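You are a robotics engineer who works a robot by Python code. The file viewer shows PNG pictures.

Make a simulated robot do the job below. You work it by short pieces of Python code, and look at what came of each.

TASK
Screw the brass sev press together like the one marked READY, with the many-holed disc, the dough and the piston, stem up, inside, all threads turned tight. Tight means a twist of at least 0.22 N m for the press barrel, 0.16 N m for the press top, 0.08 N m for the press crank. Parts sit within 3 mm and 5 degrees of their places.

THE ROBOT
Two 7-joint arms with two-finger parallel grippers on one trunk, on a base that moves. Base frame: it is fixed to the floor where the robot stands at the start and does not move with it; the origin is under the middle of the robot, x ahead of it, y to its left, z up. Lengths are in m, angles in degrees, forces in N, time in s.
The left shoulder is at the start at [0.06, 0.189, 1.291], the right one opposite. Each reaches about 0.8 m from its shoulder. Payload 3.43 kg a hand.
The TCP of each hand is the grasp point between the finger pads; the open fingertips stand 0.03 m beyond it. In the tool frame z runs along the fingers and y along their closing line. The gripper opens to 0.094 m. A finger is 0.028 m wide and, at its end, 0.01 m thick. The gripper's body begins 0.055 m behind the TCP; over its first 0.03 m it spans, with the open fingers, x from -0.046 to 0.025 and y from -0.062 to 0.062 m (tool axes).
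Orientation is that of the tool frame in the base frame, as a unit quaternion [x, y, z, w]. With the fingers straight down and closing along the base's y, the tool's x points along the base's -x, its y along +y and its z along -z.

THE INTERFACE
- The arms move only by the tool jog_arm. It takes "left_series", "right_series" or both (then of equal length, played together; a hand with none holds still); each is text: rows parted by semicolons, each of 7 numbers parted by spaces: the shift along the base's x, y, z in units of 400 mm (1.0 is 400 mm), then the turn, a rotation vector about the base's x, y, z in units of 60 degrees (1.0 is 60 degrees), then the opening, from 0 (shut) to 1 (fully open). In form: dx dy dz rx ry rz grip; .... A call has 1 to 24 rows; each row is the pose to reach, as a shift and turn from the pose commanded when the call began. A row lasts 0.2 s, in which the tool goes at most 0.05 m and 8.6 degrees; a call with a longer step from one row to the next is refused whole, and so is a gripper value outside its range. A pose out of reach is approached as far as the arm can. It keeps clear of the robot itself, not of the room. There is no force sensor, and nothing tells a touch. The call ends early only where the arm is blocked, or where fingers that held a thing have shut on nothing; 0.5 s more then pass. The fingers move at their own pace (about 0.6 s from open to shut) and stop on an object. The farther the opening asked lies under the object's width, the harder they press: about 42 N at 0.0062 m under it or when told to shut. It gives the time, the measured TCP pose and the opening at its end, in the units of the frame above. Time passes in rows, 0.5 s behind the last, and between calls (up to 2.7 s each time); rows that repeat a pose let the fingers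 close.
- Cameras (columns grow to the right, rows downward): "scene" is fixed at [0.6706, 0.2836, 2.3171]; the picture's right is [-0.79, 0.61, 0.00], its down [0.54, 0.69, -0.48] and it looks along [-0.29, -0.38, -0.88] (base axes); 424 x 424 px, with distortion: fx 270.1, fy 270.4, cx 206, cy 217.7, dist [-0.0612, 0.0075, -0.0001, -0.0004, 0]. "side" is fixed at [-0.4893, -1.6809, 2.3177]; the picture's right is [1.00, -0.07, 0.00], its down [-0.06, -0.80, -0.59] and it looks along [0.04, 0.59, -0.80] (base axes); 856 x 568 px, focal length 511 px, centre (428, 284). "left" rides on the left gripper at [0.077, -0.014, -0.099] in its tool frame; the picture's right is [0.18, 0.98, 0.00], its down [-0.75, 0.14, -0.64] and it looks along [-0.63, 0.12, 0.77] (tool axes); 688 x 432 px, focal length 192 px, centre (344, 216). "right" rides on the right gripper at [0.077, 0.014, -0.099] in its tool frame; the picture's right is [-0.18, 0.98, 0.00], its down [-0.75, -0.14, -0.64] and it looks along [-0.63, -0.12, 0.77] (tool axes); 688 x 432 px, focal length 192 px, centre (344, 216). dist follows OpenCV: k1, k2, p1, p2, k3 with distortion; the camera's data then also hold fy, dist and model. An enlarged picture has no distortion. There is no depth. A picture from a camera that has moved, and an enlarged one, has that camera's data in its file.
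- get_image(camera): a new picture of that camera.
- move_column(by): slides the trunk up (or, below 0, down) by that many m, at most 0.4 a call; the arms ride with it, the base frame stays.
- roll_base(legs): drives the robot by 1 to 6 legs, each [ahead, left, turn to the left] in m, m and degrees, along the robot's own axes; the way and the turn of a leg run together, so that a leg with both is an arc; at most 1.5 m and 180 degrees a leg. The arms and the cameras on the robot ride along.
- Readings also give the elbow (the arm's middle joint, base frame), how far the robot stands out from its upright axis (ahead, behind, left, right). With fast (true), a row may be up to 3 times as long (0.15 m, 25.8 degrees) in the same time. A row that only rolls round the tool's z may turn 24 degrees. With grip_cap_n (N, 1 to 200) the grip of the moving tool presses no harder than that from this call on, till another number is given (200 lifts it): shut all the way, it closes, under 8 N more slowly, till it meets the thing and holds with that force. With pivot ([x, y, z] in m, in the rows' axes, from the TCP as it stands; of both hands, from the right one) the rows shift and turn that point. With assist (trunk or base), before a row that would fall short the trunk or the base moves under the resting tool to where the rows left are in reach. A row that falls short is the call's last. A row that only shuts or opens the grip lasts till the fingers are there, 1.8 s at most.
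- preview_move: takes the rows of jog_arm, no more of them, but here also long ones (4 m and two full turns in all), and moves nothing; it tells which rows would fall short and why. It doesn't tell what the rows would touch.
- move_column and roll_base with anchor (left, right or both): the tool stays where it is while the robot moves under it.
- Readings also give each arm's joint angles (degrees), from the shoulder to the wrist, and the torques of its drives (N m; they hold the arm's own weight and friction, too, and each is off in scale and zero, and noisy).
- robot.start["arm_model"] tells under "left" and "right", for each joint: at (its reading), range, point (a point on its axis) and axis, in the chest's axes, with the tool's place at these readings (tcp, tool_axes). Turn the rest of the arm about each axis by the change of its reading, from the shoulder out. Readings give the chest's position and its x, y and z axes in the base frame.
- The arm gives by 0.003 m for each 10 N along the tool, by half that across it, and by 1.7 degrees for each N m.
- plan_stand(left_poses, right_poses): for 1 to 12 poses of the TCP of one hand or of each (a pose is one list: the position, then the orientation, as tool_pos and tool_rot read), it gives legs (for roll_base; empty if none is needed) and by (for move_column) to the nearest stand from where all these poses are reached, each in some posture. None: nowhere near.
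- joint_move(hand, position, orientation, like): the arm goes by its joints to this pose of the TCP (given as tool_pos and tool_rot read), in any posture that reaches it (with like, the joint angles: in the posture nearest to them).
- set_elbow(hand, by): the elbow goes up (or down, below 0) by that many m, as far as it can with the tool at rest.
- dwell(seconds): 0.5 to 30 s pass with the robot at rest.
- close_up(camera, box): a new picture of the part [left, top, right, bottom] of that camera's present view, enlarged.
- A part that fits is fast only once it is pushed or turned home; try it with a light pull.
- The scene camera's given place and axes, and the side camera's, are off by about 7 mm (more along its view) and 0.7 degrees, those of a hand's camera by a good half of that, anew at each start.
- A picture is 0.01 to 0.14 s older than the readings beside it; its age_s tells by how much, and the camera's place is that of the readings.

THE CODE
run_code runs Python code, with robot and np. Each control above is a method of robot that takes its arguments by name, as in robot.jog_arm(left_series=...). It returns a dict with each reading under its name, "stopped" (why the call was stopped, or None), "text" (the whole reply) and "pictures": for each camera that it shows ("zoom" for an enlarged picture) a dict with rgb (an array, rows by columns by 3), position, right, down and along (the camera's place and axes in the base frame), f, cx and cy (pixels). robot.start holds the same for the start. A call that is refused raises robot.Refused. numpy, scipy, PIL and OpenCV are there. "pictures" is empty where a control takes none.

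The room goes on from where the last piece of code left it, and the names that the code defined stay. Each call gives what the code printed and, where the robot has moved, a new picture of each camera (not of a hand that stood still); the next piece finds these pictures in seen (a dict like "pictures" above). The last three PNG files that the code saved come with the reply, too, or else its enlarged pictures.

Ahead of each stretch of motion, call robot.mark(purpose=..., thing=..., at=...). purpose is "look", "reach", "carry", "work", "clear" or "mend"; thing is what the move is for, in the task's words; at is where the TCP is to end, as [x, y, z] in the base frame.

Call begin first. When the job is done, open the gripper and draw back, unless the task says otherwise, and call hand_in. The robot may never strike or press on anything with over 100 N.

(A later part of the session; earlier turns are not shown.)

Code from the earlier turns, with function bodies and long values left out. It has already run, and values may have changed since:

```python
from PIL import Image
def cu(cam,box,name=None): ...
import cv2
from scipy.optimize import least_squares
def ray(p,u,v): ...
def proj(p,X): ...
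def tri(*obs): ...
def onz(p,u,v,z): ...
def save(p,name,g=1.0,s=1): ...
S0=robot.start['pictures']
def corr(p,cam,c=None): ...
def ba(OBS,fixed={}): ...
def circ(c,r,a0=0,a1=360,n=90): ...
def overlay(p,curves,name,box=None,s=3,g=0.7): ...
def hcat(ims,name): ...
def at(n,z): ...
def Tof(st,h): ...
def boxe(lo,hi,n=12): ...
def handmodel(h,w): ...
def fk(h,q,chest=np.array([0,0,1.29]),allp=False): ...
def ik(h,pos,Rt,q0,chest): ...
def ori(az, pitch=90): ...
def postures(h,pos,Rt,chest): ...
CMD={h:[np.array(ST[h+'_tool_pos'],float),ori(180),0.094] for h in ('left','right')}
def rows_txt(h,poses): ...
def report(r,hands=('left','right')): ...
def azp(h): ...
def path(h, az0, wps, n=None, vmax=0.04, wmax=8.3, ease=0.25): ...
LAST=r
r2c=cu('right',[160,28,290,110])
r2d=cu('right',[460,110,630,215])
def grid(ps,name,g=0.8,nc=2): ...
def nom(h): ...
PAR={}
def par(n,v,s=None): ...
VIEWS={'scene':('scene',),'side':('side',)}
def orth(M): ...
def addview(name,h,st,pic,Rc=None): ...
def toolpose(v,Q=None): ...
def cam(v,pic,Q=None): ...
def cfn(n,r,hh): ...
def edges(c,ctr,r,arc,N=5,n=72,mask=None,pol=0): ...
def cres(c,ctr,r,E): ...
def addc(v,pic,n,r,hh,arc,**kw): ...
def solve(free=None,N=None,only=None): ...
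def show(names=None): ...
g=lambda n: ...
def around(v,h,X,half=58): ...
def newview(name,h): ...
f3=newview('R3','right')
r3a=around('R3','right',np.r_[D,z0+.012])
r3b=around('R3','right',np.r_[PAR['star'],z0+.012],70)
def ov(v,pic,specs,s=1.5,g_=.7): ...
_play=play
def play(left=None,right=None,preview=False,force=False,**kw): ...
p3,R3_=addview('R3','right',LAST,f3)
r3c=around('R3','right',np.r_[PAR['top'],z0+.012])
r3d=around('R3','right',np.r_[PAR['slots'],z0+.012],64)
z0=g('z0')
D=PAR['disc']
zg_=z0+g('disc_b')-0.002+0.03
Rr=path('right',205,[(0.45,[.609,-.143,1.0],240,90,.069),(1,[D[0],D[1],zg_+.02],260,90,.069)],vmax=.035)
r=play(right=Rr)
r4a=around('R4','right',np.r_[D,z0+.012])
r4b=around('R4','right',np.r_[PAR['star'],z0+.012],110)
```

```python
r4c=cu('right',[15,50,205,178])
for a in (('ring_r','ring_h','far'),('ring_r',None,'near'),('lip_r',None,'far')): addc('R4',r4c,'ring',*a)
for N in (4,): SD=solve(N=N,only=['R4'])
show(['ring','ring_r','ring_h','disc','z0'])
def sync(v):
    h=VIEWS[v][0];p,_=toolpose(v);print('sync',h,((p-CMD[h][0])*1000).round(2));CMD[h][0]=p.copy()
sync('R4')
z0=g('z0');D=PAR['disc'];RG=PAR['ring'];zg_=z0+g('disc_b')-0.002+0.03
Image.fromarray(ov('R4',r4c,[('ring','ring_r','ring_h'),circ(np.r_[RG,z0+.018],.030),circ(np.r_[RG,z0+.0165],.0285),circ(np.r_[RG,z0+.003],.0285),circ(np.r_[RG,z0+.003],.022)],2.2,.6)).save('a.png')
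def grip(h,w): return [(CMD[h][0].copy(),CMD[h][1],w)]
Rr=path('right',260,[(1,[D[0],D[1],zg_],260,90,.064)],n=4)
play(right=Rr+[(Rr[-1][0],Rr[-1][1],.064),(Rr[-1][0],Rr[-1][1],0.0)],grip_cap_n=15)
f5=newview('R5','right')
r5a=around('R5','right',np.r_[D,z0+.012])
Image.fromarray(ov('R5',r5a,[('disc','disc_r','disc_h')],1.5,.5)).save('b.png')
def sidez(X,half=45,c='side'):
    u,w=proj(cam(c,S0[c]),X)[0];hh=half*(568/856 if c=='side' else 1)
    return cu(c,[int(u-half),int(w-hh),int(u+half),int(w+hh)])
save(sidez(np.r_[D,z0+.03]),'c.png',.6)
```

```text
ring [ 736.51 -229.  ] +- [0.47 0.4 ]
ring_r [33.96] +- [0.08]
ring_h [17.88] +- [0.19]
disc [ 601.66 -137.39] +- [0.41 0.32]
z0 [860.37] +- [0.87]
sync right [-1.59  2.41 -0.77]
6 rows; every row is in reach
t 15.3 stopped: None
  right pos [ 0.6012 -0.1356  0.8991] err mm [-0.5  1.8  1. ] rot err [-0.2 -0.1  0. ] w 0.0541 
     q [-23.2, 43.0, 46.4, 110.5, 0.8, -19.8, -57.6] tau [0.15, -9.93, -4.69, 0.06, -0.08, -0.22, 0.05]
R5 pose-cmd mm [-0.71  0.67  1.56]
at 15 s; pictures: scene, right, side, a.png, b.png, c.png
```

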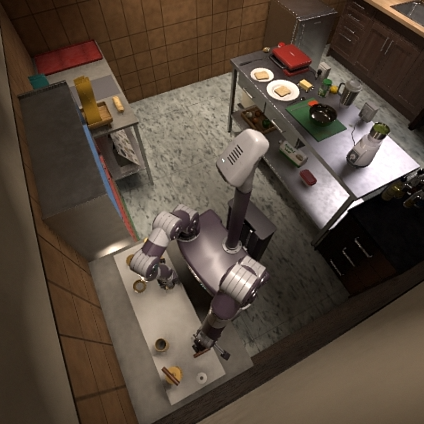

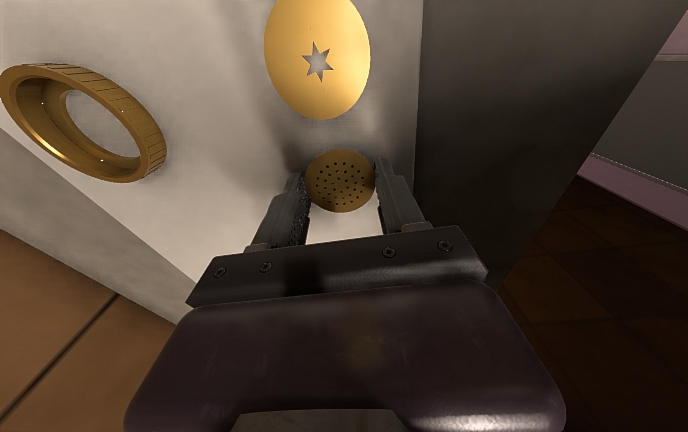

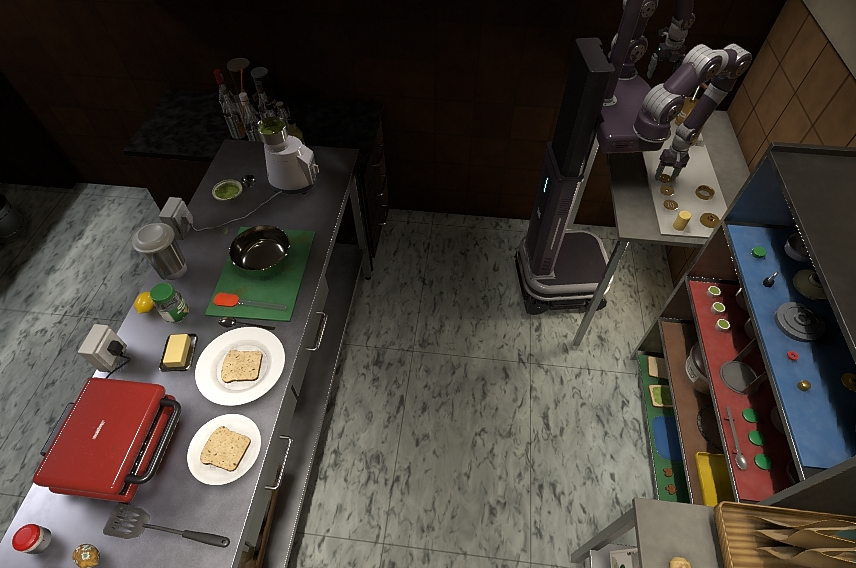

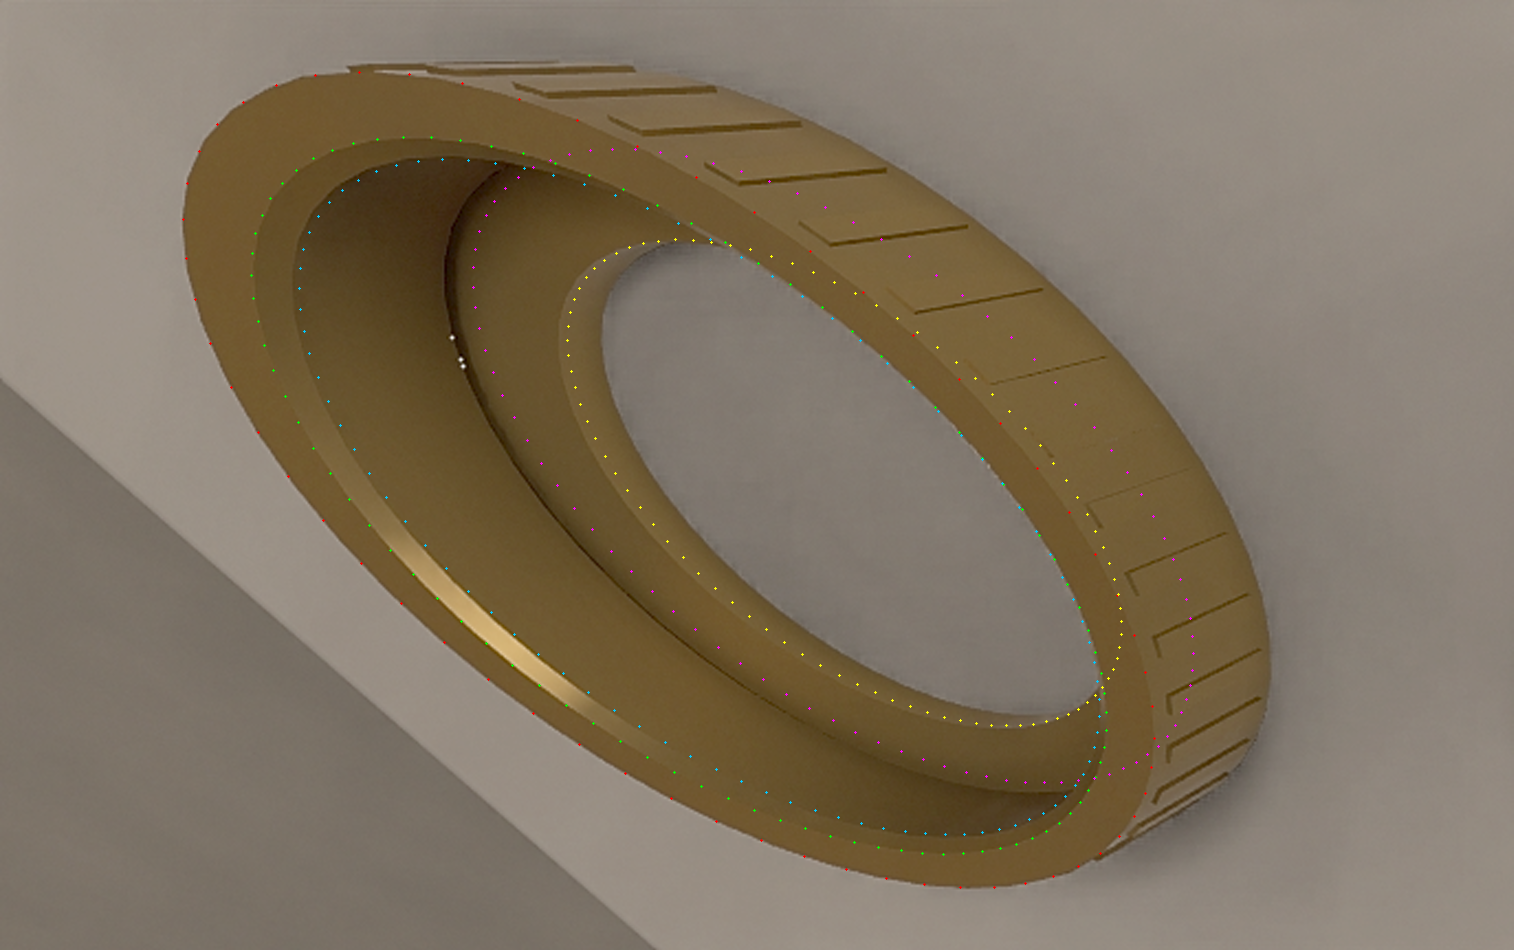

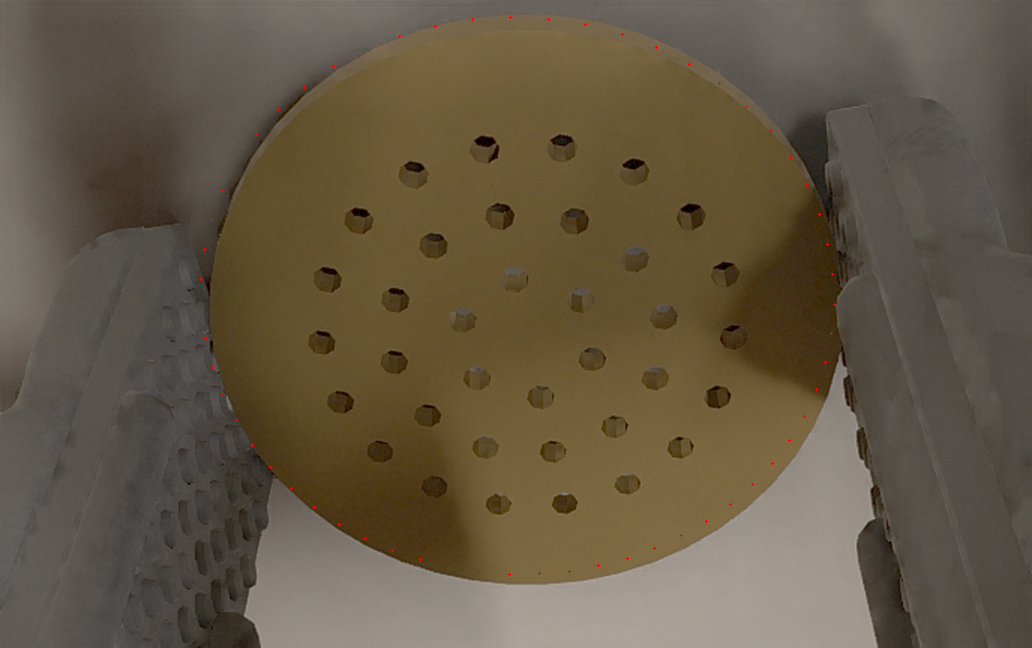

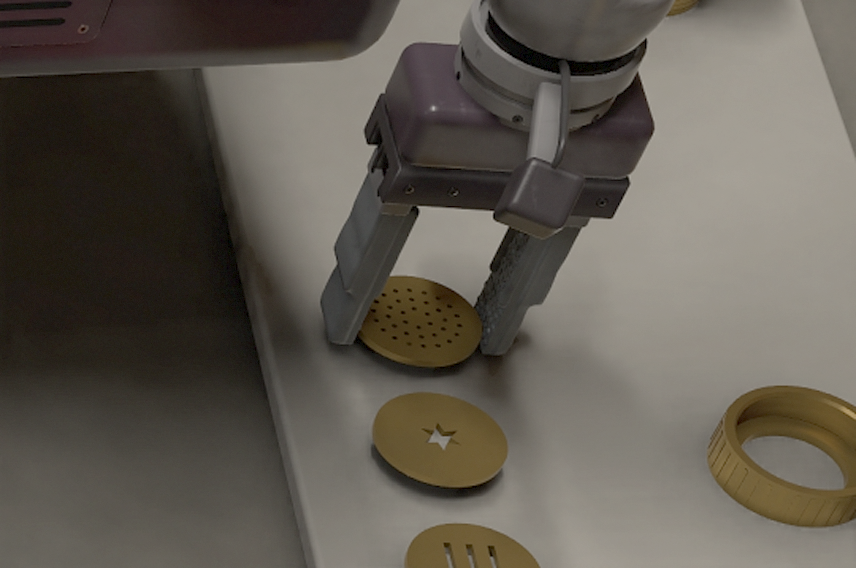

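```python
zr=z0+.018+.03
robot.mark(purpose='carry',thing='many-holed disc',at=[RG[0],RG[1],zr+.001])
Rr=path('right',260,[(.2,[D[0]+.003,D[1]-.002,zg_+.028],261,90,0),(.8,[RG[0]-.004,RG[1]+.003,zr+.024],273,90,0),(1,[RG[0],RG[1],zr+.008],275,90,0)],vmax=.03)
play(right=Rr)
f6=newview('R6','right')
r6a=around('R6','right',np.r_[RG,z0+.025],75)
def rectify(c,ctr,Rm=np.eye(3),half=.045,n=900,g_=.55):
    s=np.linspace(-half,half,n);X,Y=np.meshgrid(s,-s)
    Pw=ctr+np.stack([X.ravel(),Y.ravel(),0*X.ravel()],1)@Rm.T
    uv=(proj(c,Pw)-.5).astype(np.float32).reshape(n,n,2)
    return (255*(cv2.remap(c['rgb'],uv[...,0],uv[...,1],cv2.INTER_CUBIC)/255.)**g_).astype(np.uint8)
def fitobj(items,ctr,Ns=(12,5,3),fixz=None):
    # items: (camera, dz, r, arc[, mask]) circles about one vertical axis
    ctr=np.array(ctr,float)
    for N in Ns:
        Es=[edges(it[0],ctr+[0,0,it[1]],it[2],it[3],N,n=120,mask=it[4] if len(it)>4 else None) for it in items]
        f=lambda x:np.concatenate([cres(it[0],x+[0,0,it[1]],it[2],E) for it,E in zip(items,Es)]+([[(x[2]-fixz)*1e5]*40] if fixz else []))
        s=least_squares(f,ctr,loss='cauchy',f_scale=max(.7,N/5),x_scale=1e-3);ctr=s.x
    print('   fit',(ctr*1000).round(2),[(len(E),round(float(np.median(np.abs(cres(it[0],ctr+[0,0,it[1]],it[2],E)))),2)) for it,E in zip(items,Es) if len(E)])
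    return ctr
c=cam('R6',r6a);tp,_=toolpose('R6');print(tp)
dc=fitobj([(c,0,.02745,'far'),(c,-.003,.02745,'near')],tp+[0,0,-.0255])
rc=fitobj([(c,0,.034,(215,335)),(c,-.018,.034,'near'),(c,0,.030,(215,335))],np.r_[RG,z0+.018])
print('ring-disc mm',(rc-dc)*1000)
Image.fromarray(ov('R6',r6a,[circ(dc,.02745),circ(rc,.034),circ(rc,.030),circ(rc-[0,0,.018],.034)],2,.5)).save('a.png')
s6=sidez(np.r_[RG,z0+.03],30)
Image.fromarray(ov('side',s6,[circ(dc,.02745),circ(rc,.034),circ(rc,.030),circ(rc-[0,0,.018],.034)],1.2,.5)).save('b.png')
```

```text
17 rows; every row is in reach
t 18.9 stopped: None
  right pos [ 0.7383 -0.2291  0.9182] err mm [ 1.8 -0.1  1.8] rot err [-0.1  0.1  0.1] w 0.0541 
     q [1.9, 45.5, 34.9, 95.7, -1.4, 3.9, -95.5] tau [-0.1, -13.27, -6.97, -1.44, -0.1, -0.03, 0.06]
R6 pose-cmd mm [ 1.99 -0.19  2.06]
[ 0.7385 -0.2292  0.9184]
   fit [ 738.55 -228.93  892.83] [(67, 0.23), (41, 0.24)]
   fit [ 736.64 -228.16  879.11] [(40, 0.31), (17, 0.26), (40, 0.18)]
ring-disc mm [ -1.9075   0.7662 -13.7182]
at 19 s; pictures: scene, right, side, a.png, b.png
```

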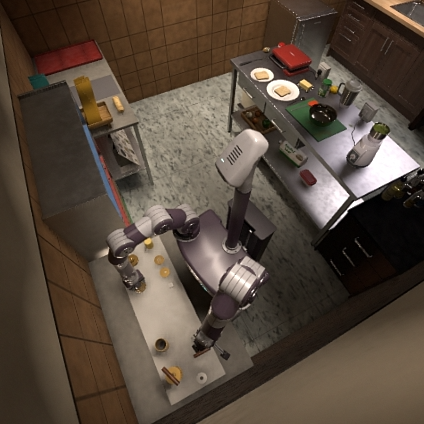

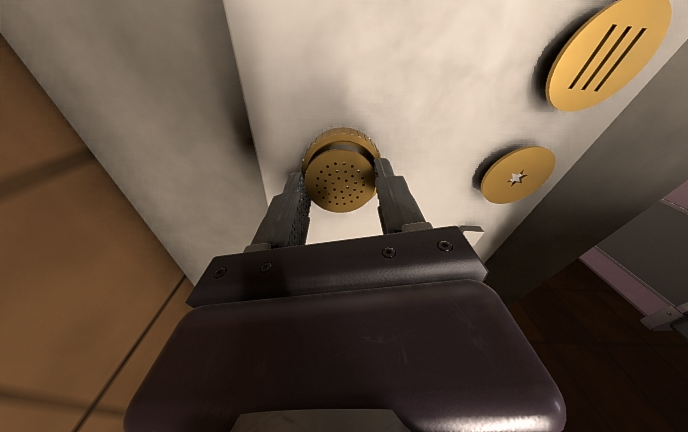

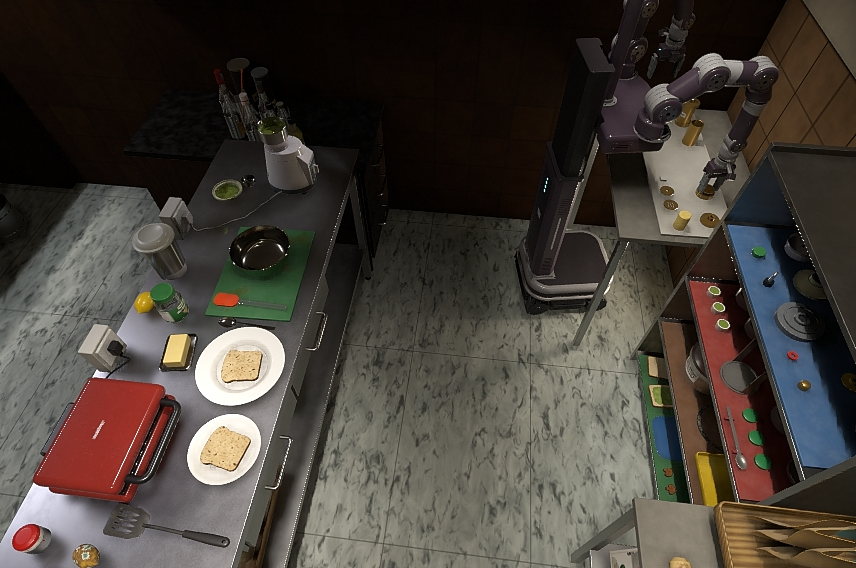

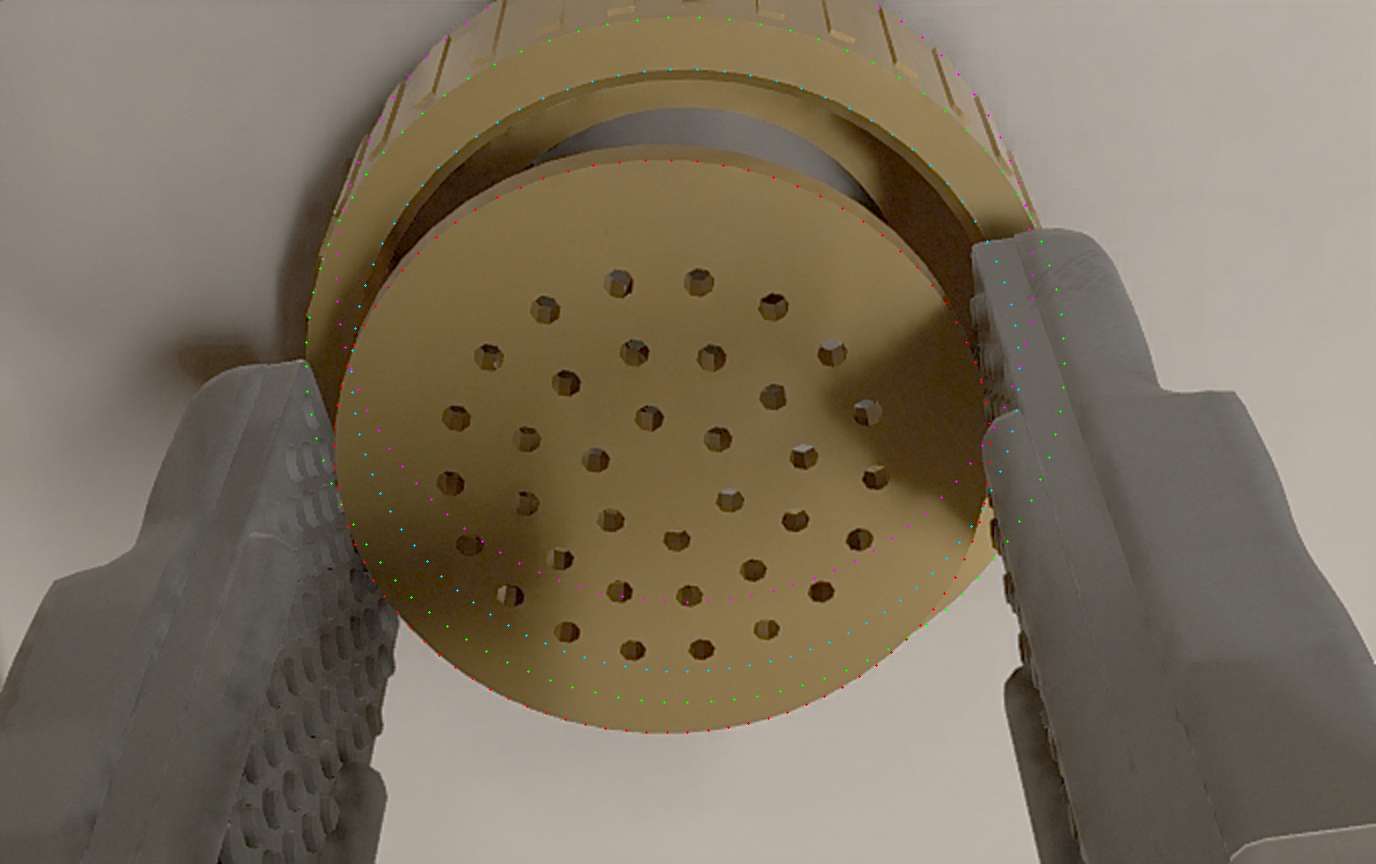

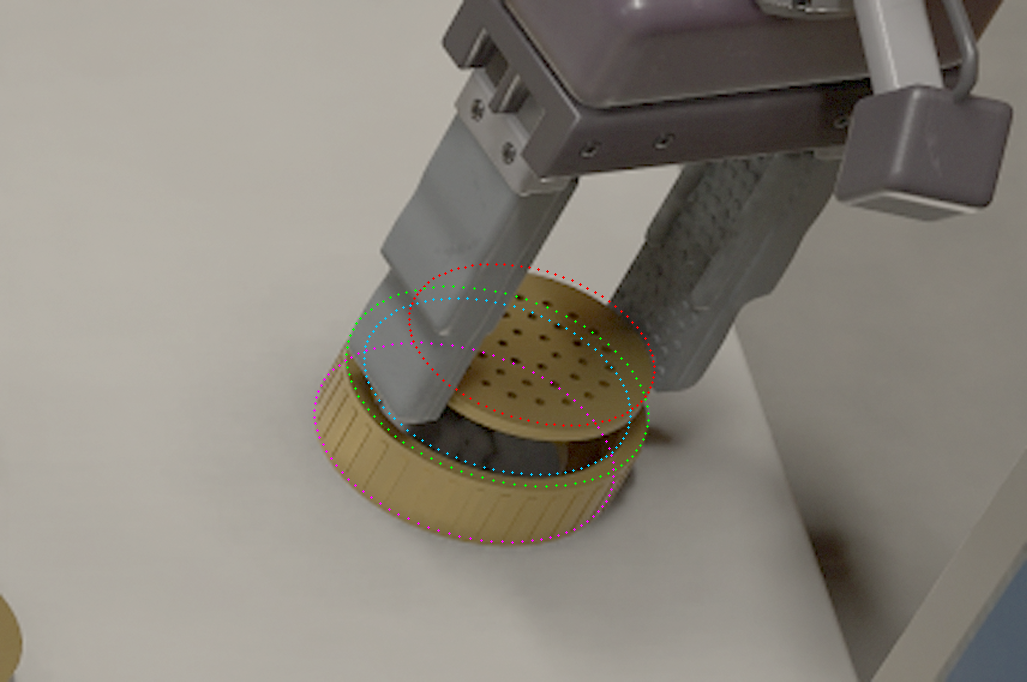

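```python
def rel(h,d,w=None,n=3,daz=0):
    az,pit=azp(h)
    return path(h,az,[(1,CMD[h][0]+np.array(d),az+daz,pit,CMD[h][2] if w is None else w)],n=n)
play(right=rel('right',[-.0019,.0006,-.0083]))
f7=newview('R7','right')
r7a=cu('right',[268,118,418,218]);c=cam('R7',r7a);tp,_=toolpose('R7');print(tp)
dc=fitobj([(c,0,.02745,'far'),(c,-.003,.02745,'near')],tp+[0,0,-.0255],Ns=(4,3))
rc=fitobj([(c,0,.034,(215,335)),(c,0,.034,(40,140)),(c,-.018,.034,'near'),(c,0,.030,(215,335))],dc+[0,0,-.0055])
print('ring-disc mm',(rc-dc)*1000)
Image.fromarray(ov('R7',r7a,[circ(dc,.02745),circ(rc,.034),circ(rc,.030),circ(rc-[0,0,.018],.034)],1.6,.5)).save('a.png')
```

```text
3 rows; every row is in reach
t 19.8 stopped: None
  right pos [ 0.7359 -0.2294  0.9095] err mm [ 1.3 -1.   1.4] rot err [-0.2 -0.   0.1] w 0.0541 
     q [1.9, 46.7, 35.3, 95.1, -1.6, 2.8, -95.4] tau [-0.51, -10.57, -5.68, -0.92, 0.04, 0.05, 0.02]
R7 pose-cmd mm [ 0.75 -0.9   1.96]
[ 0.7354 -0.2293  0.91  ]
   fit [ 735.39 -229.09  884.55] [(51, 0.45), (41, 0.28)]
   fit [ 736.99 -228.62  877.86] [(40, 0.25), (33, 0.23), (38, 0.25), (40, 0.24)]
ring-disc mm [ 1.5955  0.475  -6.6844]
at 20 s; pictures: scene, right, side, a.png
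```

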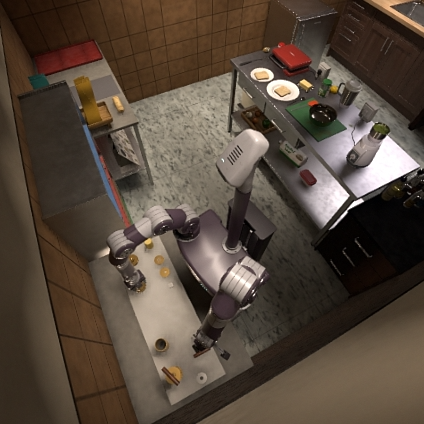

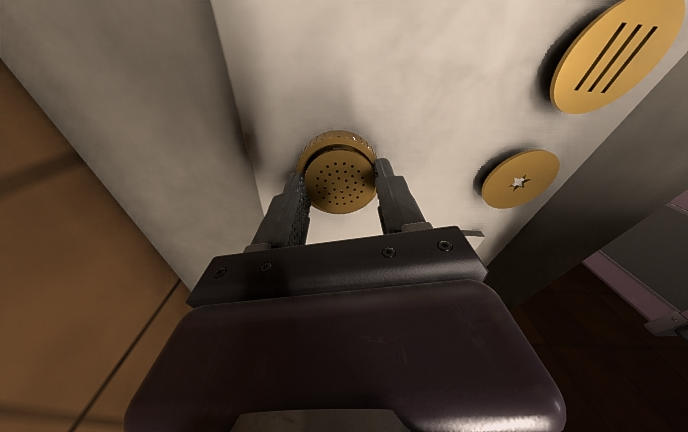

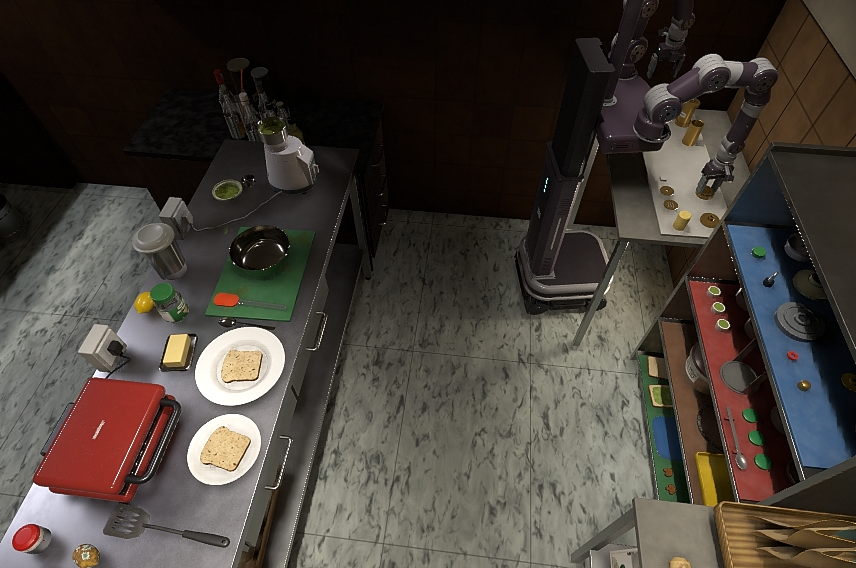

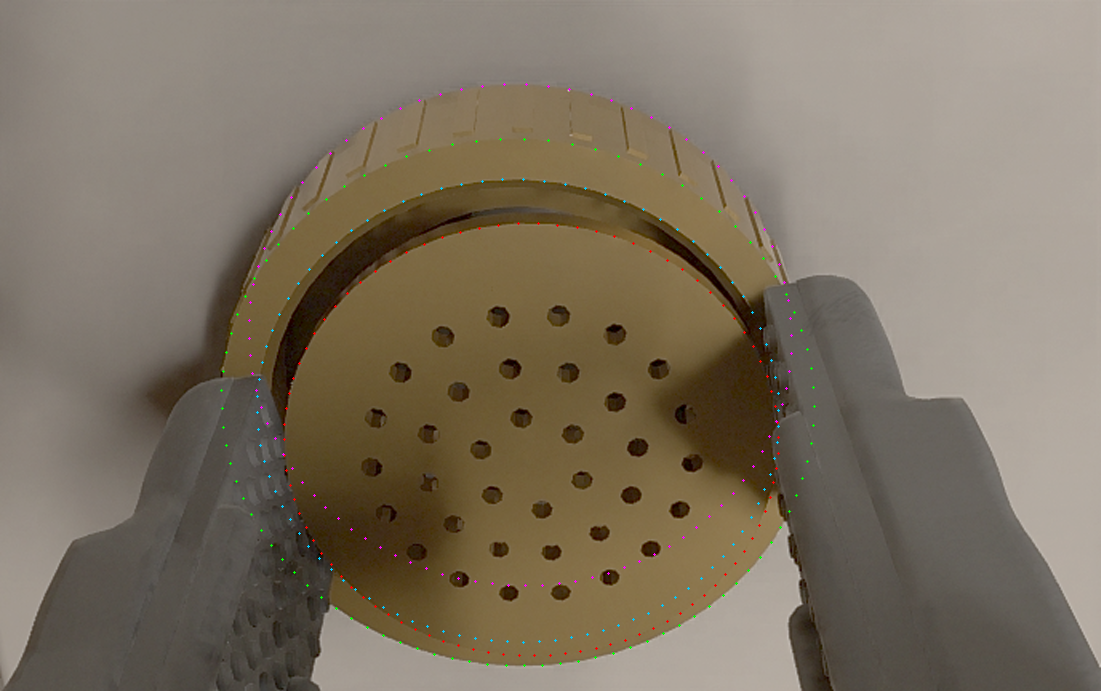

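```python
play(right=rel('right',[.0014,.0004,-.0016],n=2))
f8=newview('R8','right')
r8a=cu('right',[268,118,418,218]);c=cam('R8',r8a);tp,_=toolpose('R8');print(tp)
dc=fitobj([(c,0,.02745,'far'),(c,-.003,.02745,'near')],tp+[0,0,-.0255],Ns=(3,2))
rc=fitobj([(c,0,.034,(215,335)),(c,0,.034,(40,140)),(c,-.018,.034,'near'),(c,0,.030,(215,335))],dc+[0,0,-.005],Ns=(8,4,3))
print('ring-disc mm',(rc-dc)*1000)
Image.fromarray(ov('R8',r8a,[circ(dc,.02745),circ(rc,.034),circ(rc,.030),circ(rc-[0,0,.018],.034)],1.3,.5)).save('a.png')
if np.linalg.norm((rc-dc)[:2])<.0009:
    play(right=grip('right',.064))
    save(cu('right',[268,118,418,218]),'b.png',.5,1.3);save(sidez(np.r_[RG,z0+.03],30),'c.png',.5)
```

```text
2 rows; every row is in reach
t 20.4 stopped: None
  right pos [ 0.7359 -0.2294  0.9095] err mm [-0.1 -1.4  3. ] rot err [-0.2 -0.   0.1] w 0.054 
     q [1.9, 46.8, 35.2, 95.0, -1.1, 3.0, -95.8] tau [-0.38, -9.1, -5.28, -1.49, 0.03, -0.17, 0.04]
R8 pose-cmd mm [-0.65 -1.35  3.56]
[ 0.7354 -0.2293  0.91  ]
   fit [ 735.41 -229.12  884.52] [(50, 0.3), (41, 0.26)]
   fit [ 736.99 -228.65  877.86] [(40, 0.27), (33, 0.01), (38, 0.27), (40, 0.23)]
ring-disc mm [ 1.5836  0.4714 -6.6645]
at 20 s; pictures: scene, side, a.png
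```

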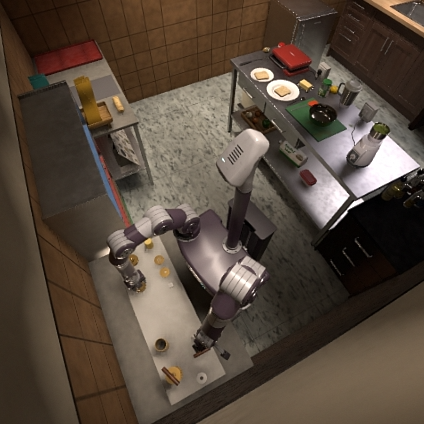

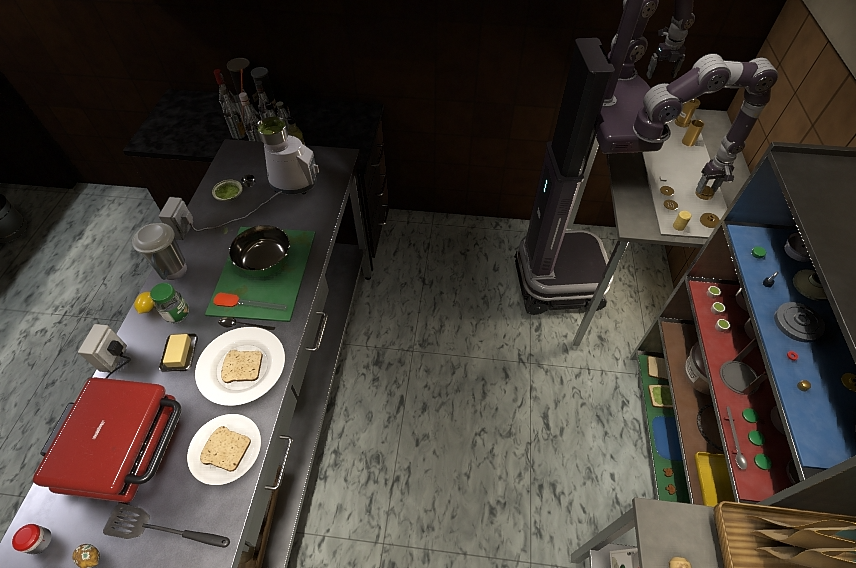

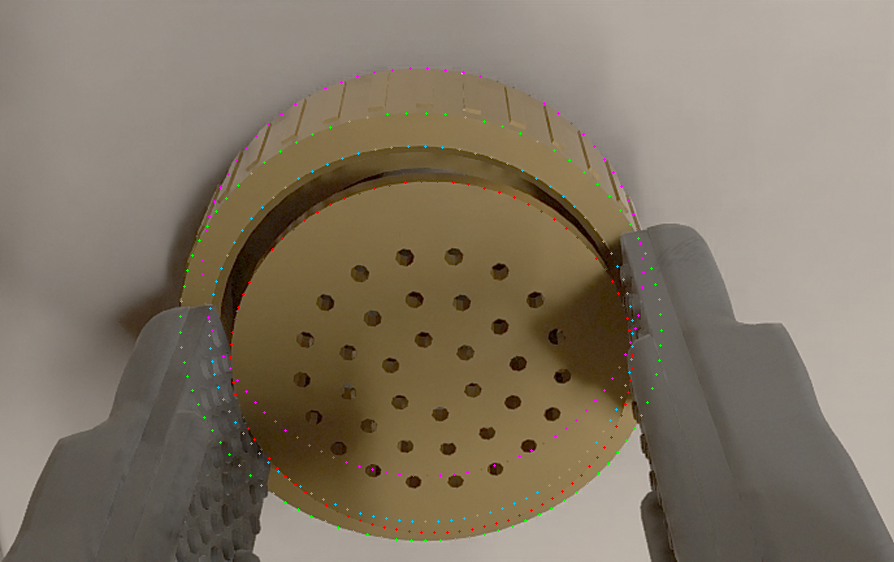

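```python
TIP=.032
play(right=rel('right',[-.0004,0,.0032],n=2))
f8=newview('R8','right')
r8a=cu('right',[268,118,418,218]);c=cam('R8',r8a);tp,_=toolpose('R8');print(tp)
dc=fitobj([(c,0,.02745,'far'),(c,-.003,.02745,'near')],tp+[0,0,-.0255],Ns=(3,2))
rc=fitobj([(c,0,.034,(215,335)),(c,0,.034,(40,140)),(c,-.018,.034,'near'),(c,0,.030,(215,335))],dc+[0,0,-.007],Ns=(8,4,3))
print('ring-disc mm',(rc-dc)*1000)
Image.fromarray(ov('R8',r8a,[circ(dc,.02745),circ(rc,.034),circ(rc,.030),circ(rc-[0,0,.018],.034)],1.3,.5)).save('a.png')
if np.linalg.norm((rc-dc)[:2])<.001:
    play(right=grip('right',.064))
    save(cu('right',[268,118,418,218]),'b.png',.5,1.3);save(sidez(np.r_[RG,z0+.03],30),'c.png',.5)
```

```text
2 rows; every row is in reach
t 21.1 stopped: None
  right pos [ 0.7363 -0.2286  0.9097] err mm [ 0.7 -0.6  0. ] rot err [-0.1  0.1 -0.1] w 0.054 
     q [1.7, 46.6, 35.3, 95.1, -1.8, 3.1, -95.0] tau [-0.57, -13.05, -7.14, -1.83, -0.07, -0.57, 0.06]
R8 pose-cmd mm [ 1.26 -0.64  0.27]
[ 0.7369 -0.2286  0.9099]
   fit [ 736.86 -228.42  884.5 ] [(57, 0.46), (41, 0.22)]
   fit [ 737.95 -228.47  877.74] [(40, 0.25), (33, 0.03), (37, 0.25), (40, 0.23)]
ring-disc mm [ 1.0862 -0.0463 -6.7613]
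at 21 s; pictures: scene, side, a.png
```

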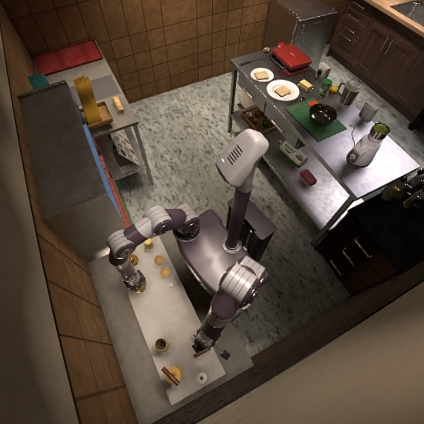

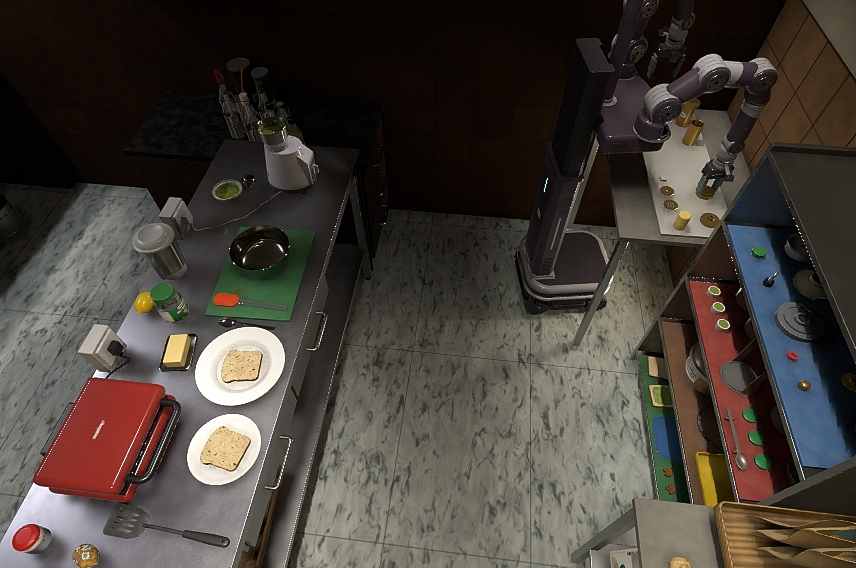

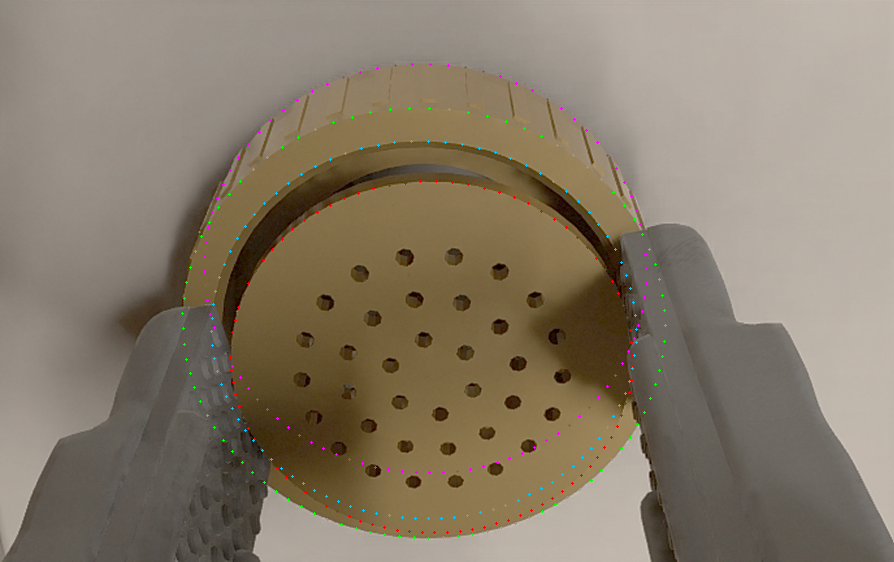

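```python
p=CMD['right'][0]+[.0003,0,.0006]
play(right=[(p,CMD['right'][1],0.0),(p,CMD['right'][1],.064)])
f9=newview('R9','right')
r9a=cu('right',[268,118,418,218]);c=cam('R9',r9a);tp,_=toolpose('R9');print(tp)
rc=fitobj([(c,0,.034,(215,335)),(c,0,.034,(40,140)),(c,-.018,.034,'near'),(c,0,.030,(215,335))],rc,Ns=(8,4,3))
Image.fromarray(ov('R9',r9a,[circ(rc-[0,0,.011],.02745),circ(rc,.034),circ(rc-[0,0,.011],.018),circ(rc-[0,0,.018],.034)],1.6,.5)).save('a.png')
save(sidez(np.r_[RG,z0+.03],30),'c.png',.5)
```

```text
2 rows; every row is in reach
t 21.7 stopped: None
  right pos [ 0.7362 -0.2281  0.91  ] err mm [ 0.3 -0.1 -0.3] rot err [-0.1  0.1 -0.1] w 0.0637 
     q [1.7, 46.6, 35.3, 95.0, -1.9, 3.2, -94.9] tau [0.11, -13.24, -6.94, -1.08, -0.1, -0.07, 0.07]
R9 pose-cmd mm [ 0.55 -0.2   0.31]
[ 0.7365 -0.2282  0.9106]
   fit [ 736.38 -228.34  878.34] [(40, 0.37), (33, 0.02), (37, 0.25), (40, 0.25)]
at 22 s; pictures: scene, right, side, a.png, c.png
```

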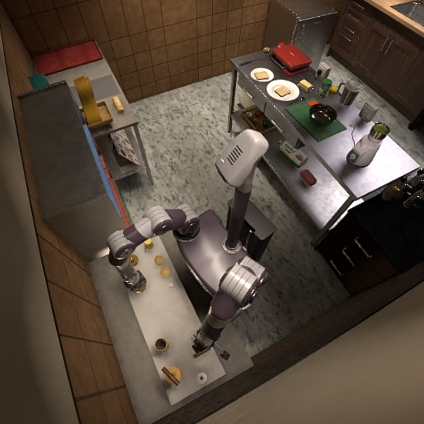

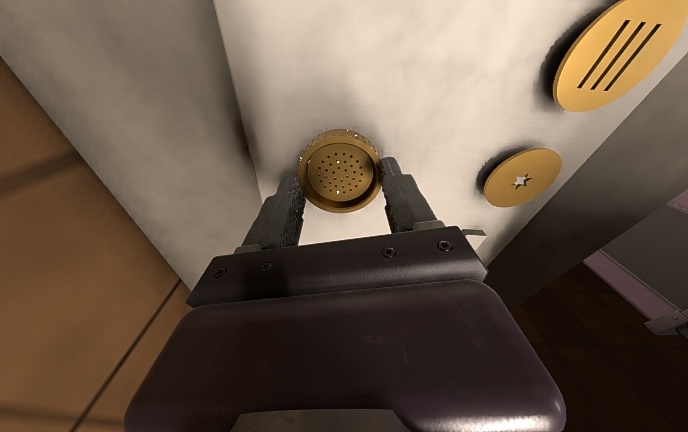

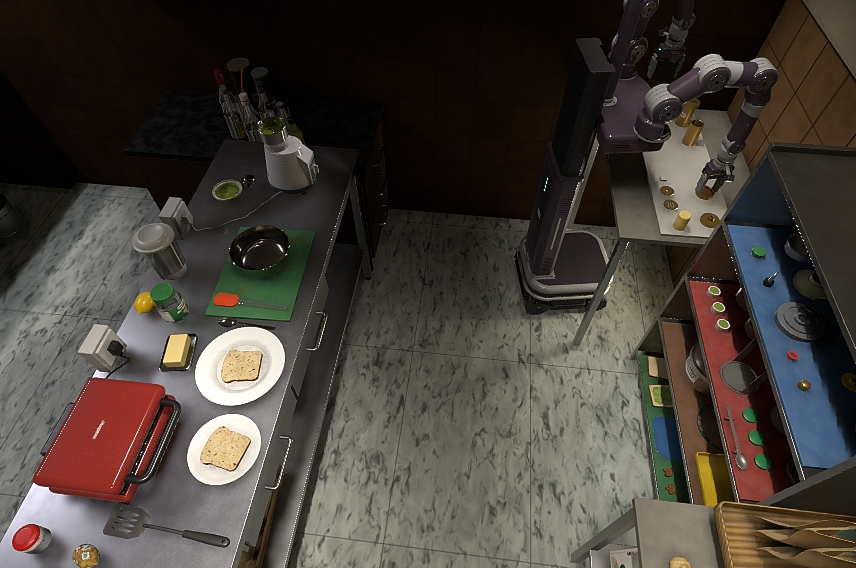

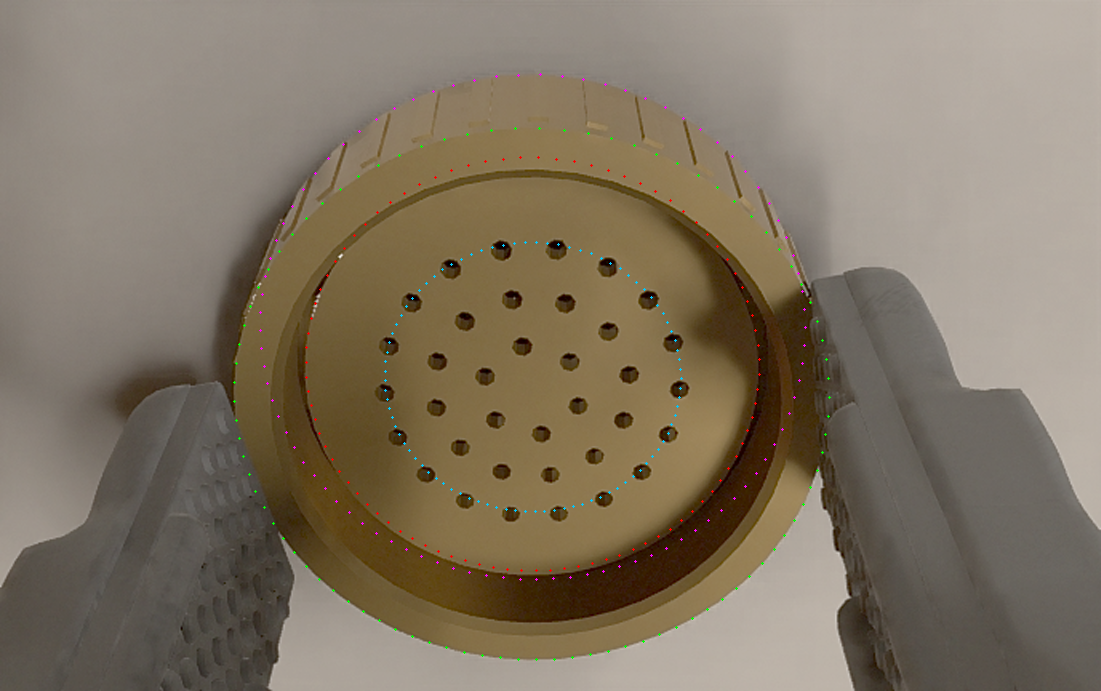

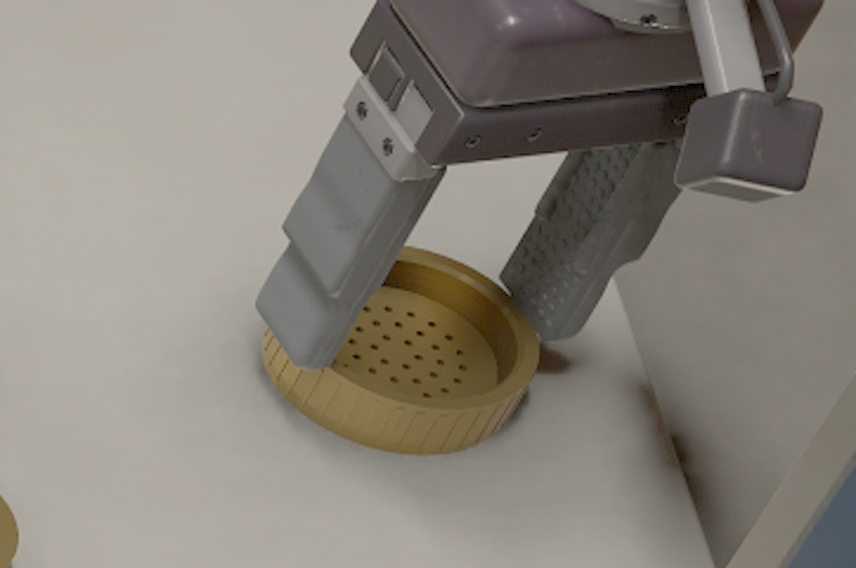

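```python
B=PAR['barrel'];zb_=z0+.099+.012
robot.mark(purpose='reach',thing='press barrel',at=[B[0],B[1],zb_])
Rr=path('right',275,[(.15,[RG[0]+.002,RG[1]+.01,.955],280,90,.066),(.8,[B[0]-.004,B[1]-.025,zb_+.05],305,90,.074),(1,[B[0],B[1],zb_+.03],310,90,.074)],vmax=.042)
play(right=Rr)
f10=newview('R10','right')
r10a=cu('right',[258,85,418,215]);c=cam('R10',r10a);tp,_=toolpose('R10');print(tp)
bc=fitobj([(c,0,.028,'far'),(c,0,.025,'near'),(c,-.099,.028,'near')],np.r_[B,z0+.099],Ns=(6,3))
Image.fromarray(ov('R10',r10a,[circ(bc,.028),circ(bc,.025),circ(bc-[0,0,.099],.028)],2.2,.5)).save('a.png')
```

```text
20 rows; every row is in reach
t 26.2 stopped: None
  right pos [0.7951 0.0984 1.0031] err mm [0.2 0.6 1.7] rot err [-0.1 -0.2  0.1] w 0.0729 
     q [-39.3, 57.0, 14.6, 67.8, -0.2, 40.4, -90.6] tau [0.19, -16.31, -10.21, -4.12, -0.04, 0.09, 0.04]
R10 pose-cmd mm [0.75 0.52 1.01]
[0.7956 0.0983 1.0024]
   fit [794.05  98.83 955.43] [(66, 1.03), (42, 0.5), (39, 0.82)]
at 26 s; pictures: scene, right, side, a.png
```

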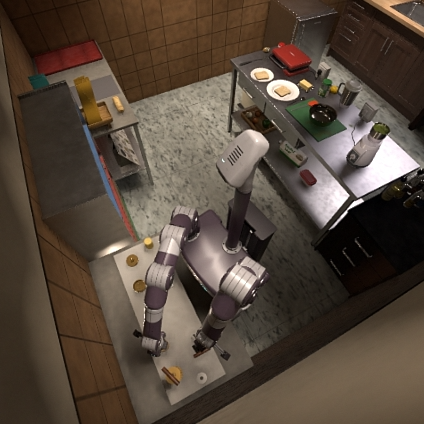

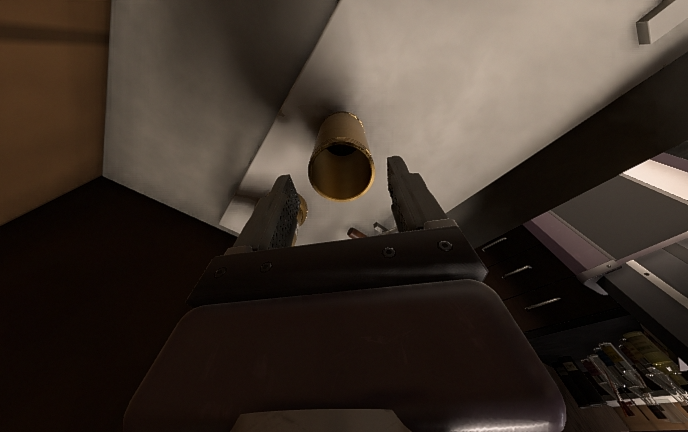

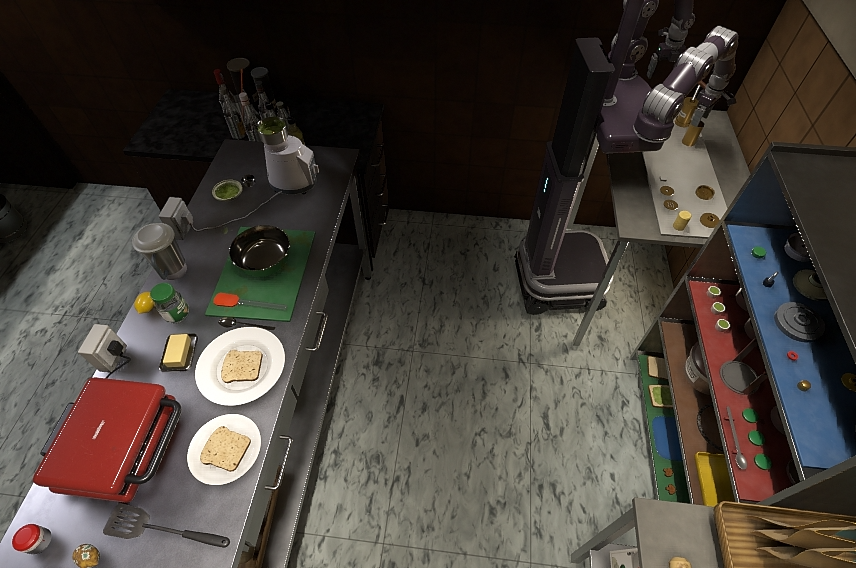

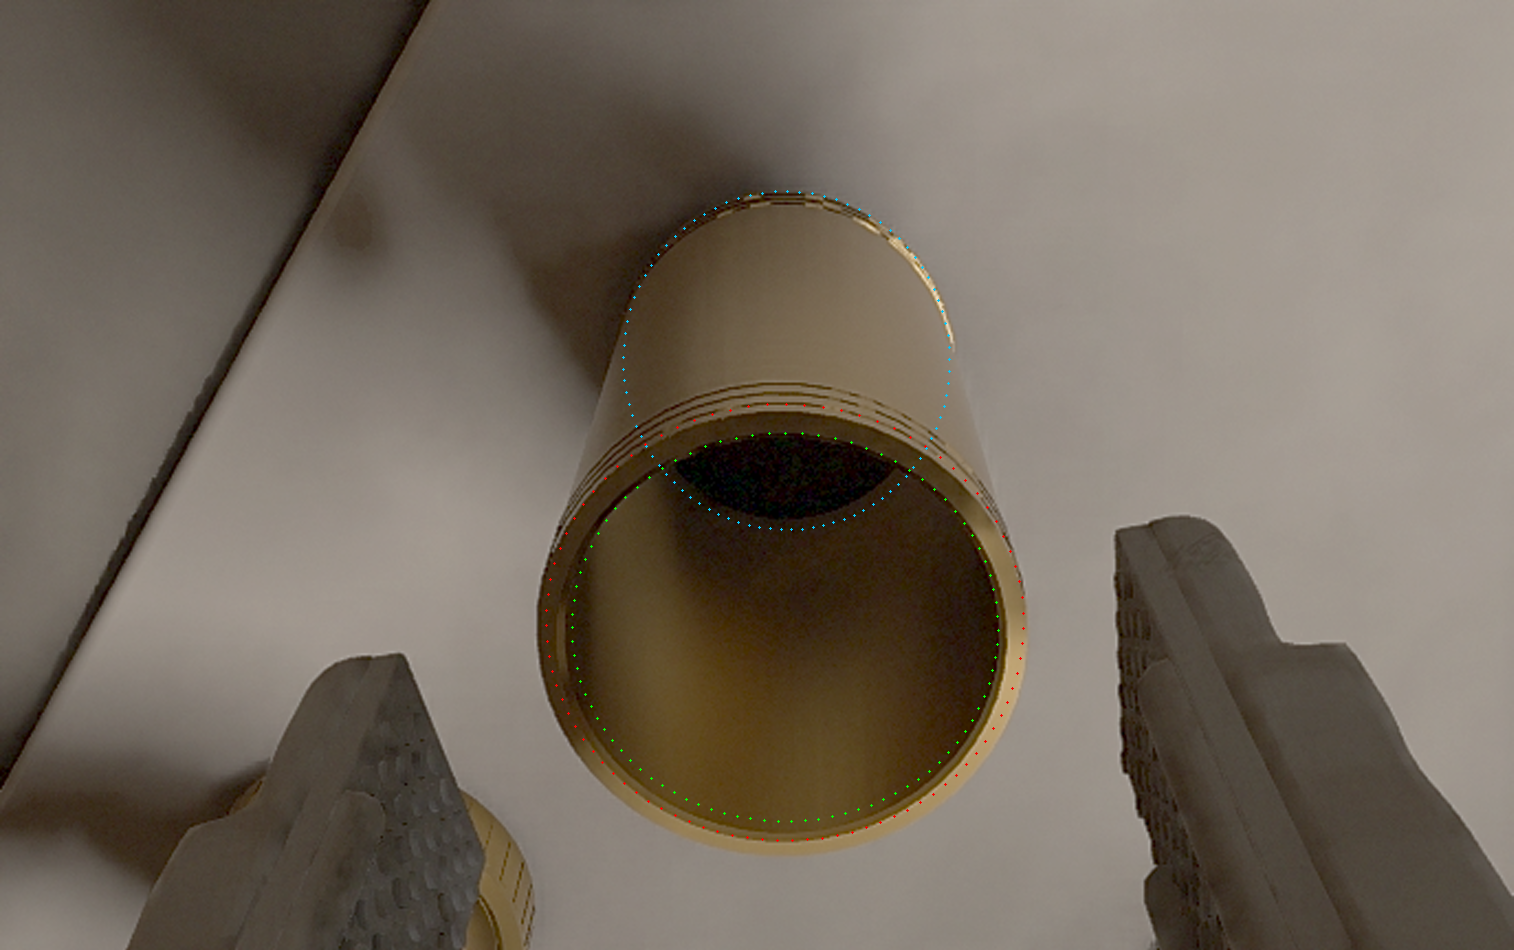

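```python
def seed(c,pts,r,ctr):
    E=np.c_[np.array(pts,float),np.full(len(pts),5000.)]
    return least_squares(lambda x:cres(c,x,r,E),ctr,x_scale=1e-3).x
b0=seed(c,np.array([(537,620),(1027,625),(785,856),(783,411)])/2.2,.028,np.r_[B,z0+.1]);print(b0)
bc=fitobj([(c,0,.028,'all')],b0,Ns=(2,2))
Image.fromarray(ov('R10',r10a,[circ(bc,.028),circ(bc,.0258),circ(bc-[0,0,.1],.028),circ(bc-[0,0,.1],.025)],2.2,.5)).save('a.png')
print('barrel - tcp mm',(bc-tp)*1000)
```

```text
[0.7948 0.0982 0.9602]
   fit [794.74  98.22 960.11] [(120, 0.23)]
barrel - tcp mm [ -0.9065  -0.0518 -42.275 ]
at 26 s; pictures: a.png
```

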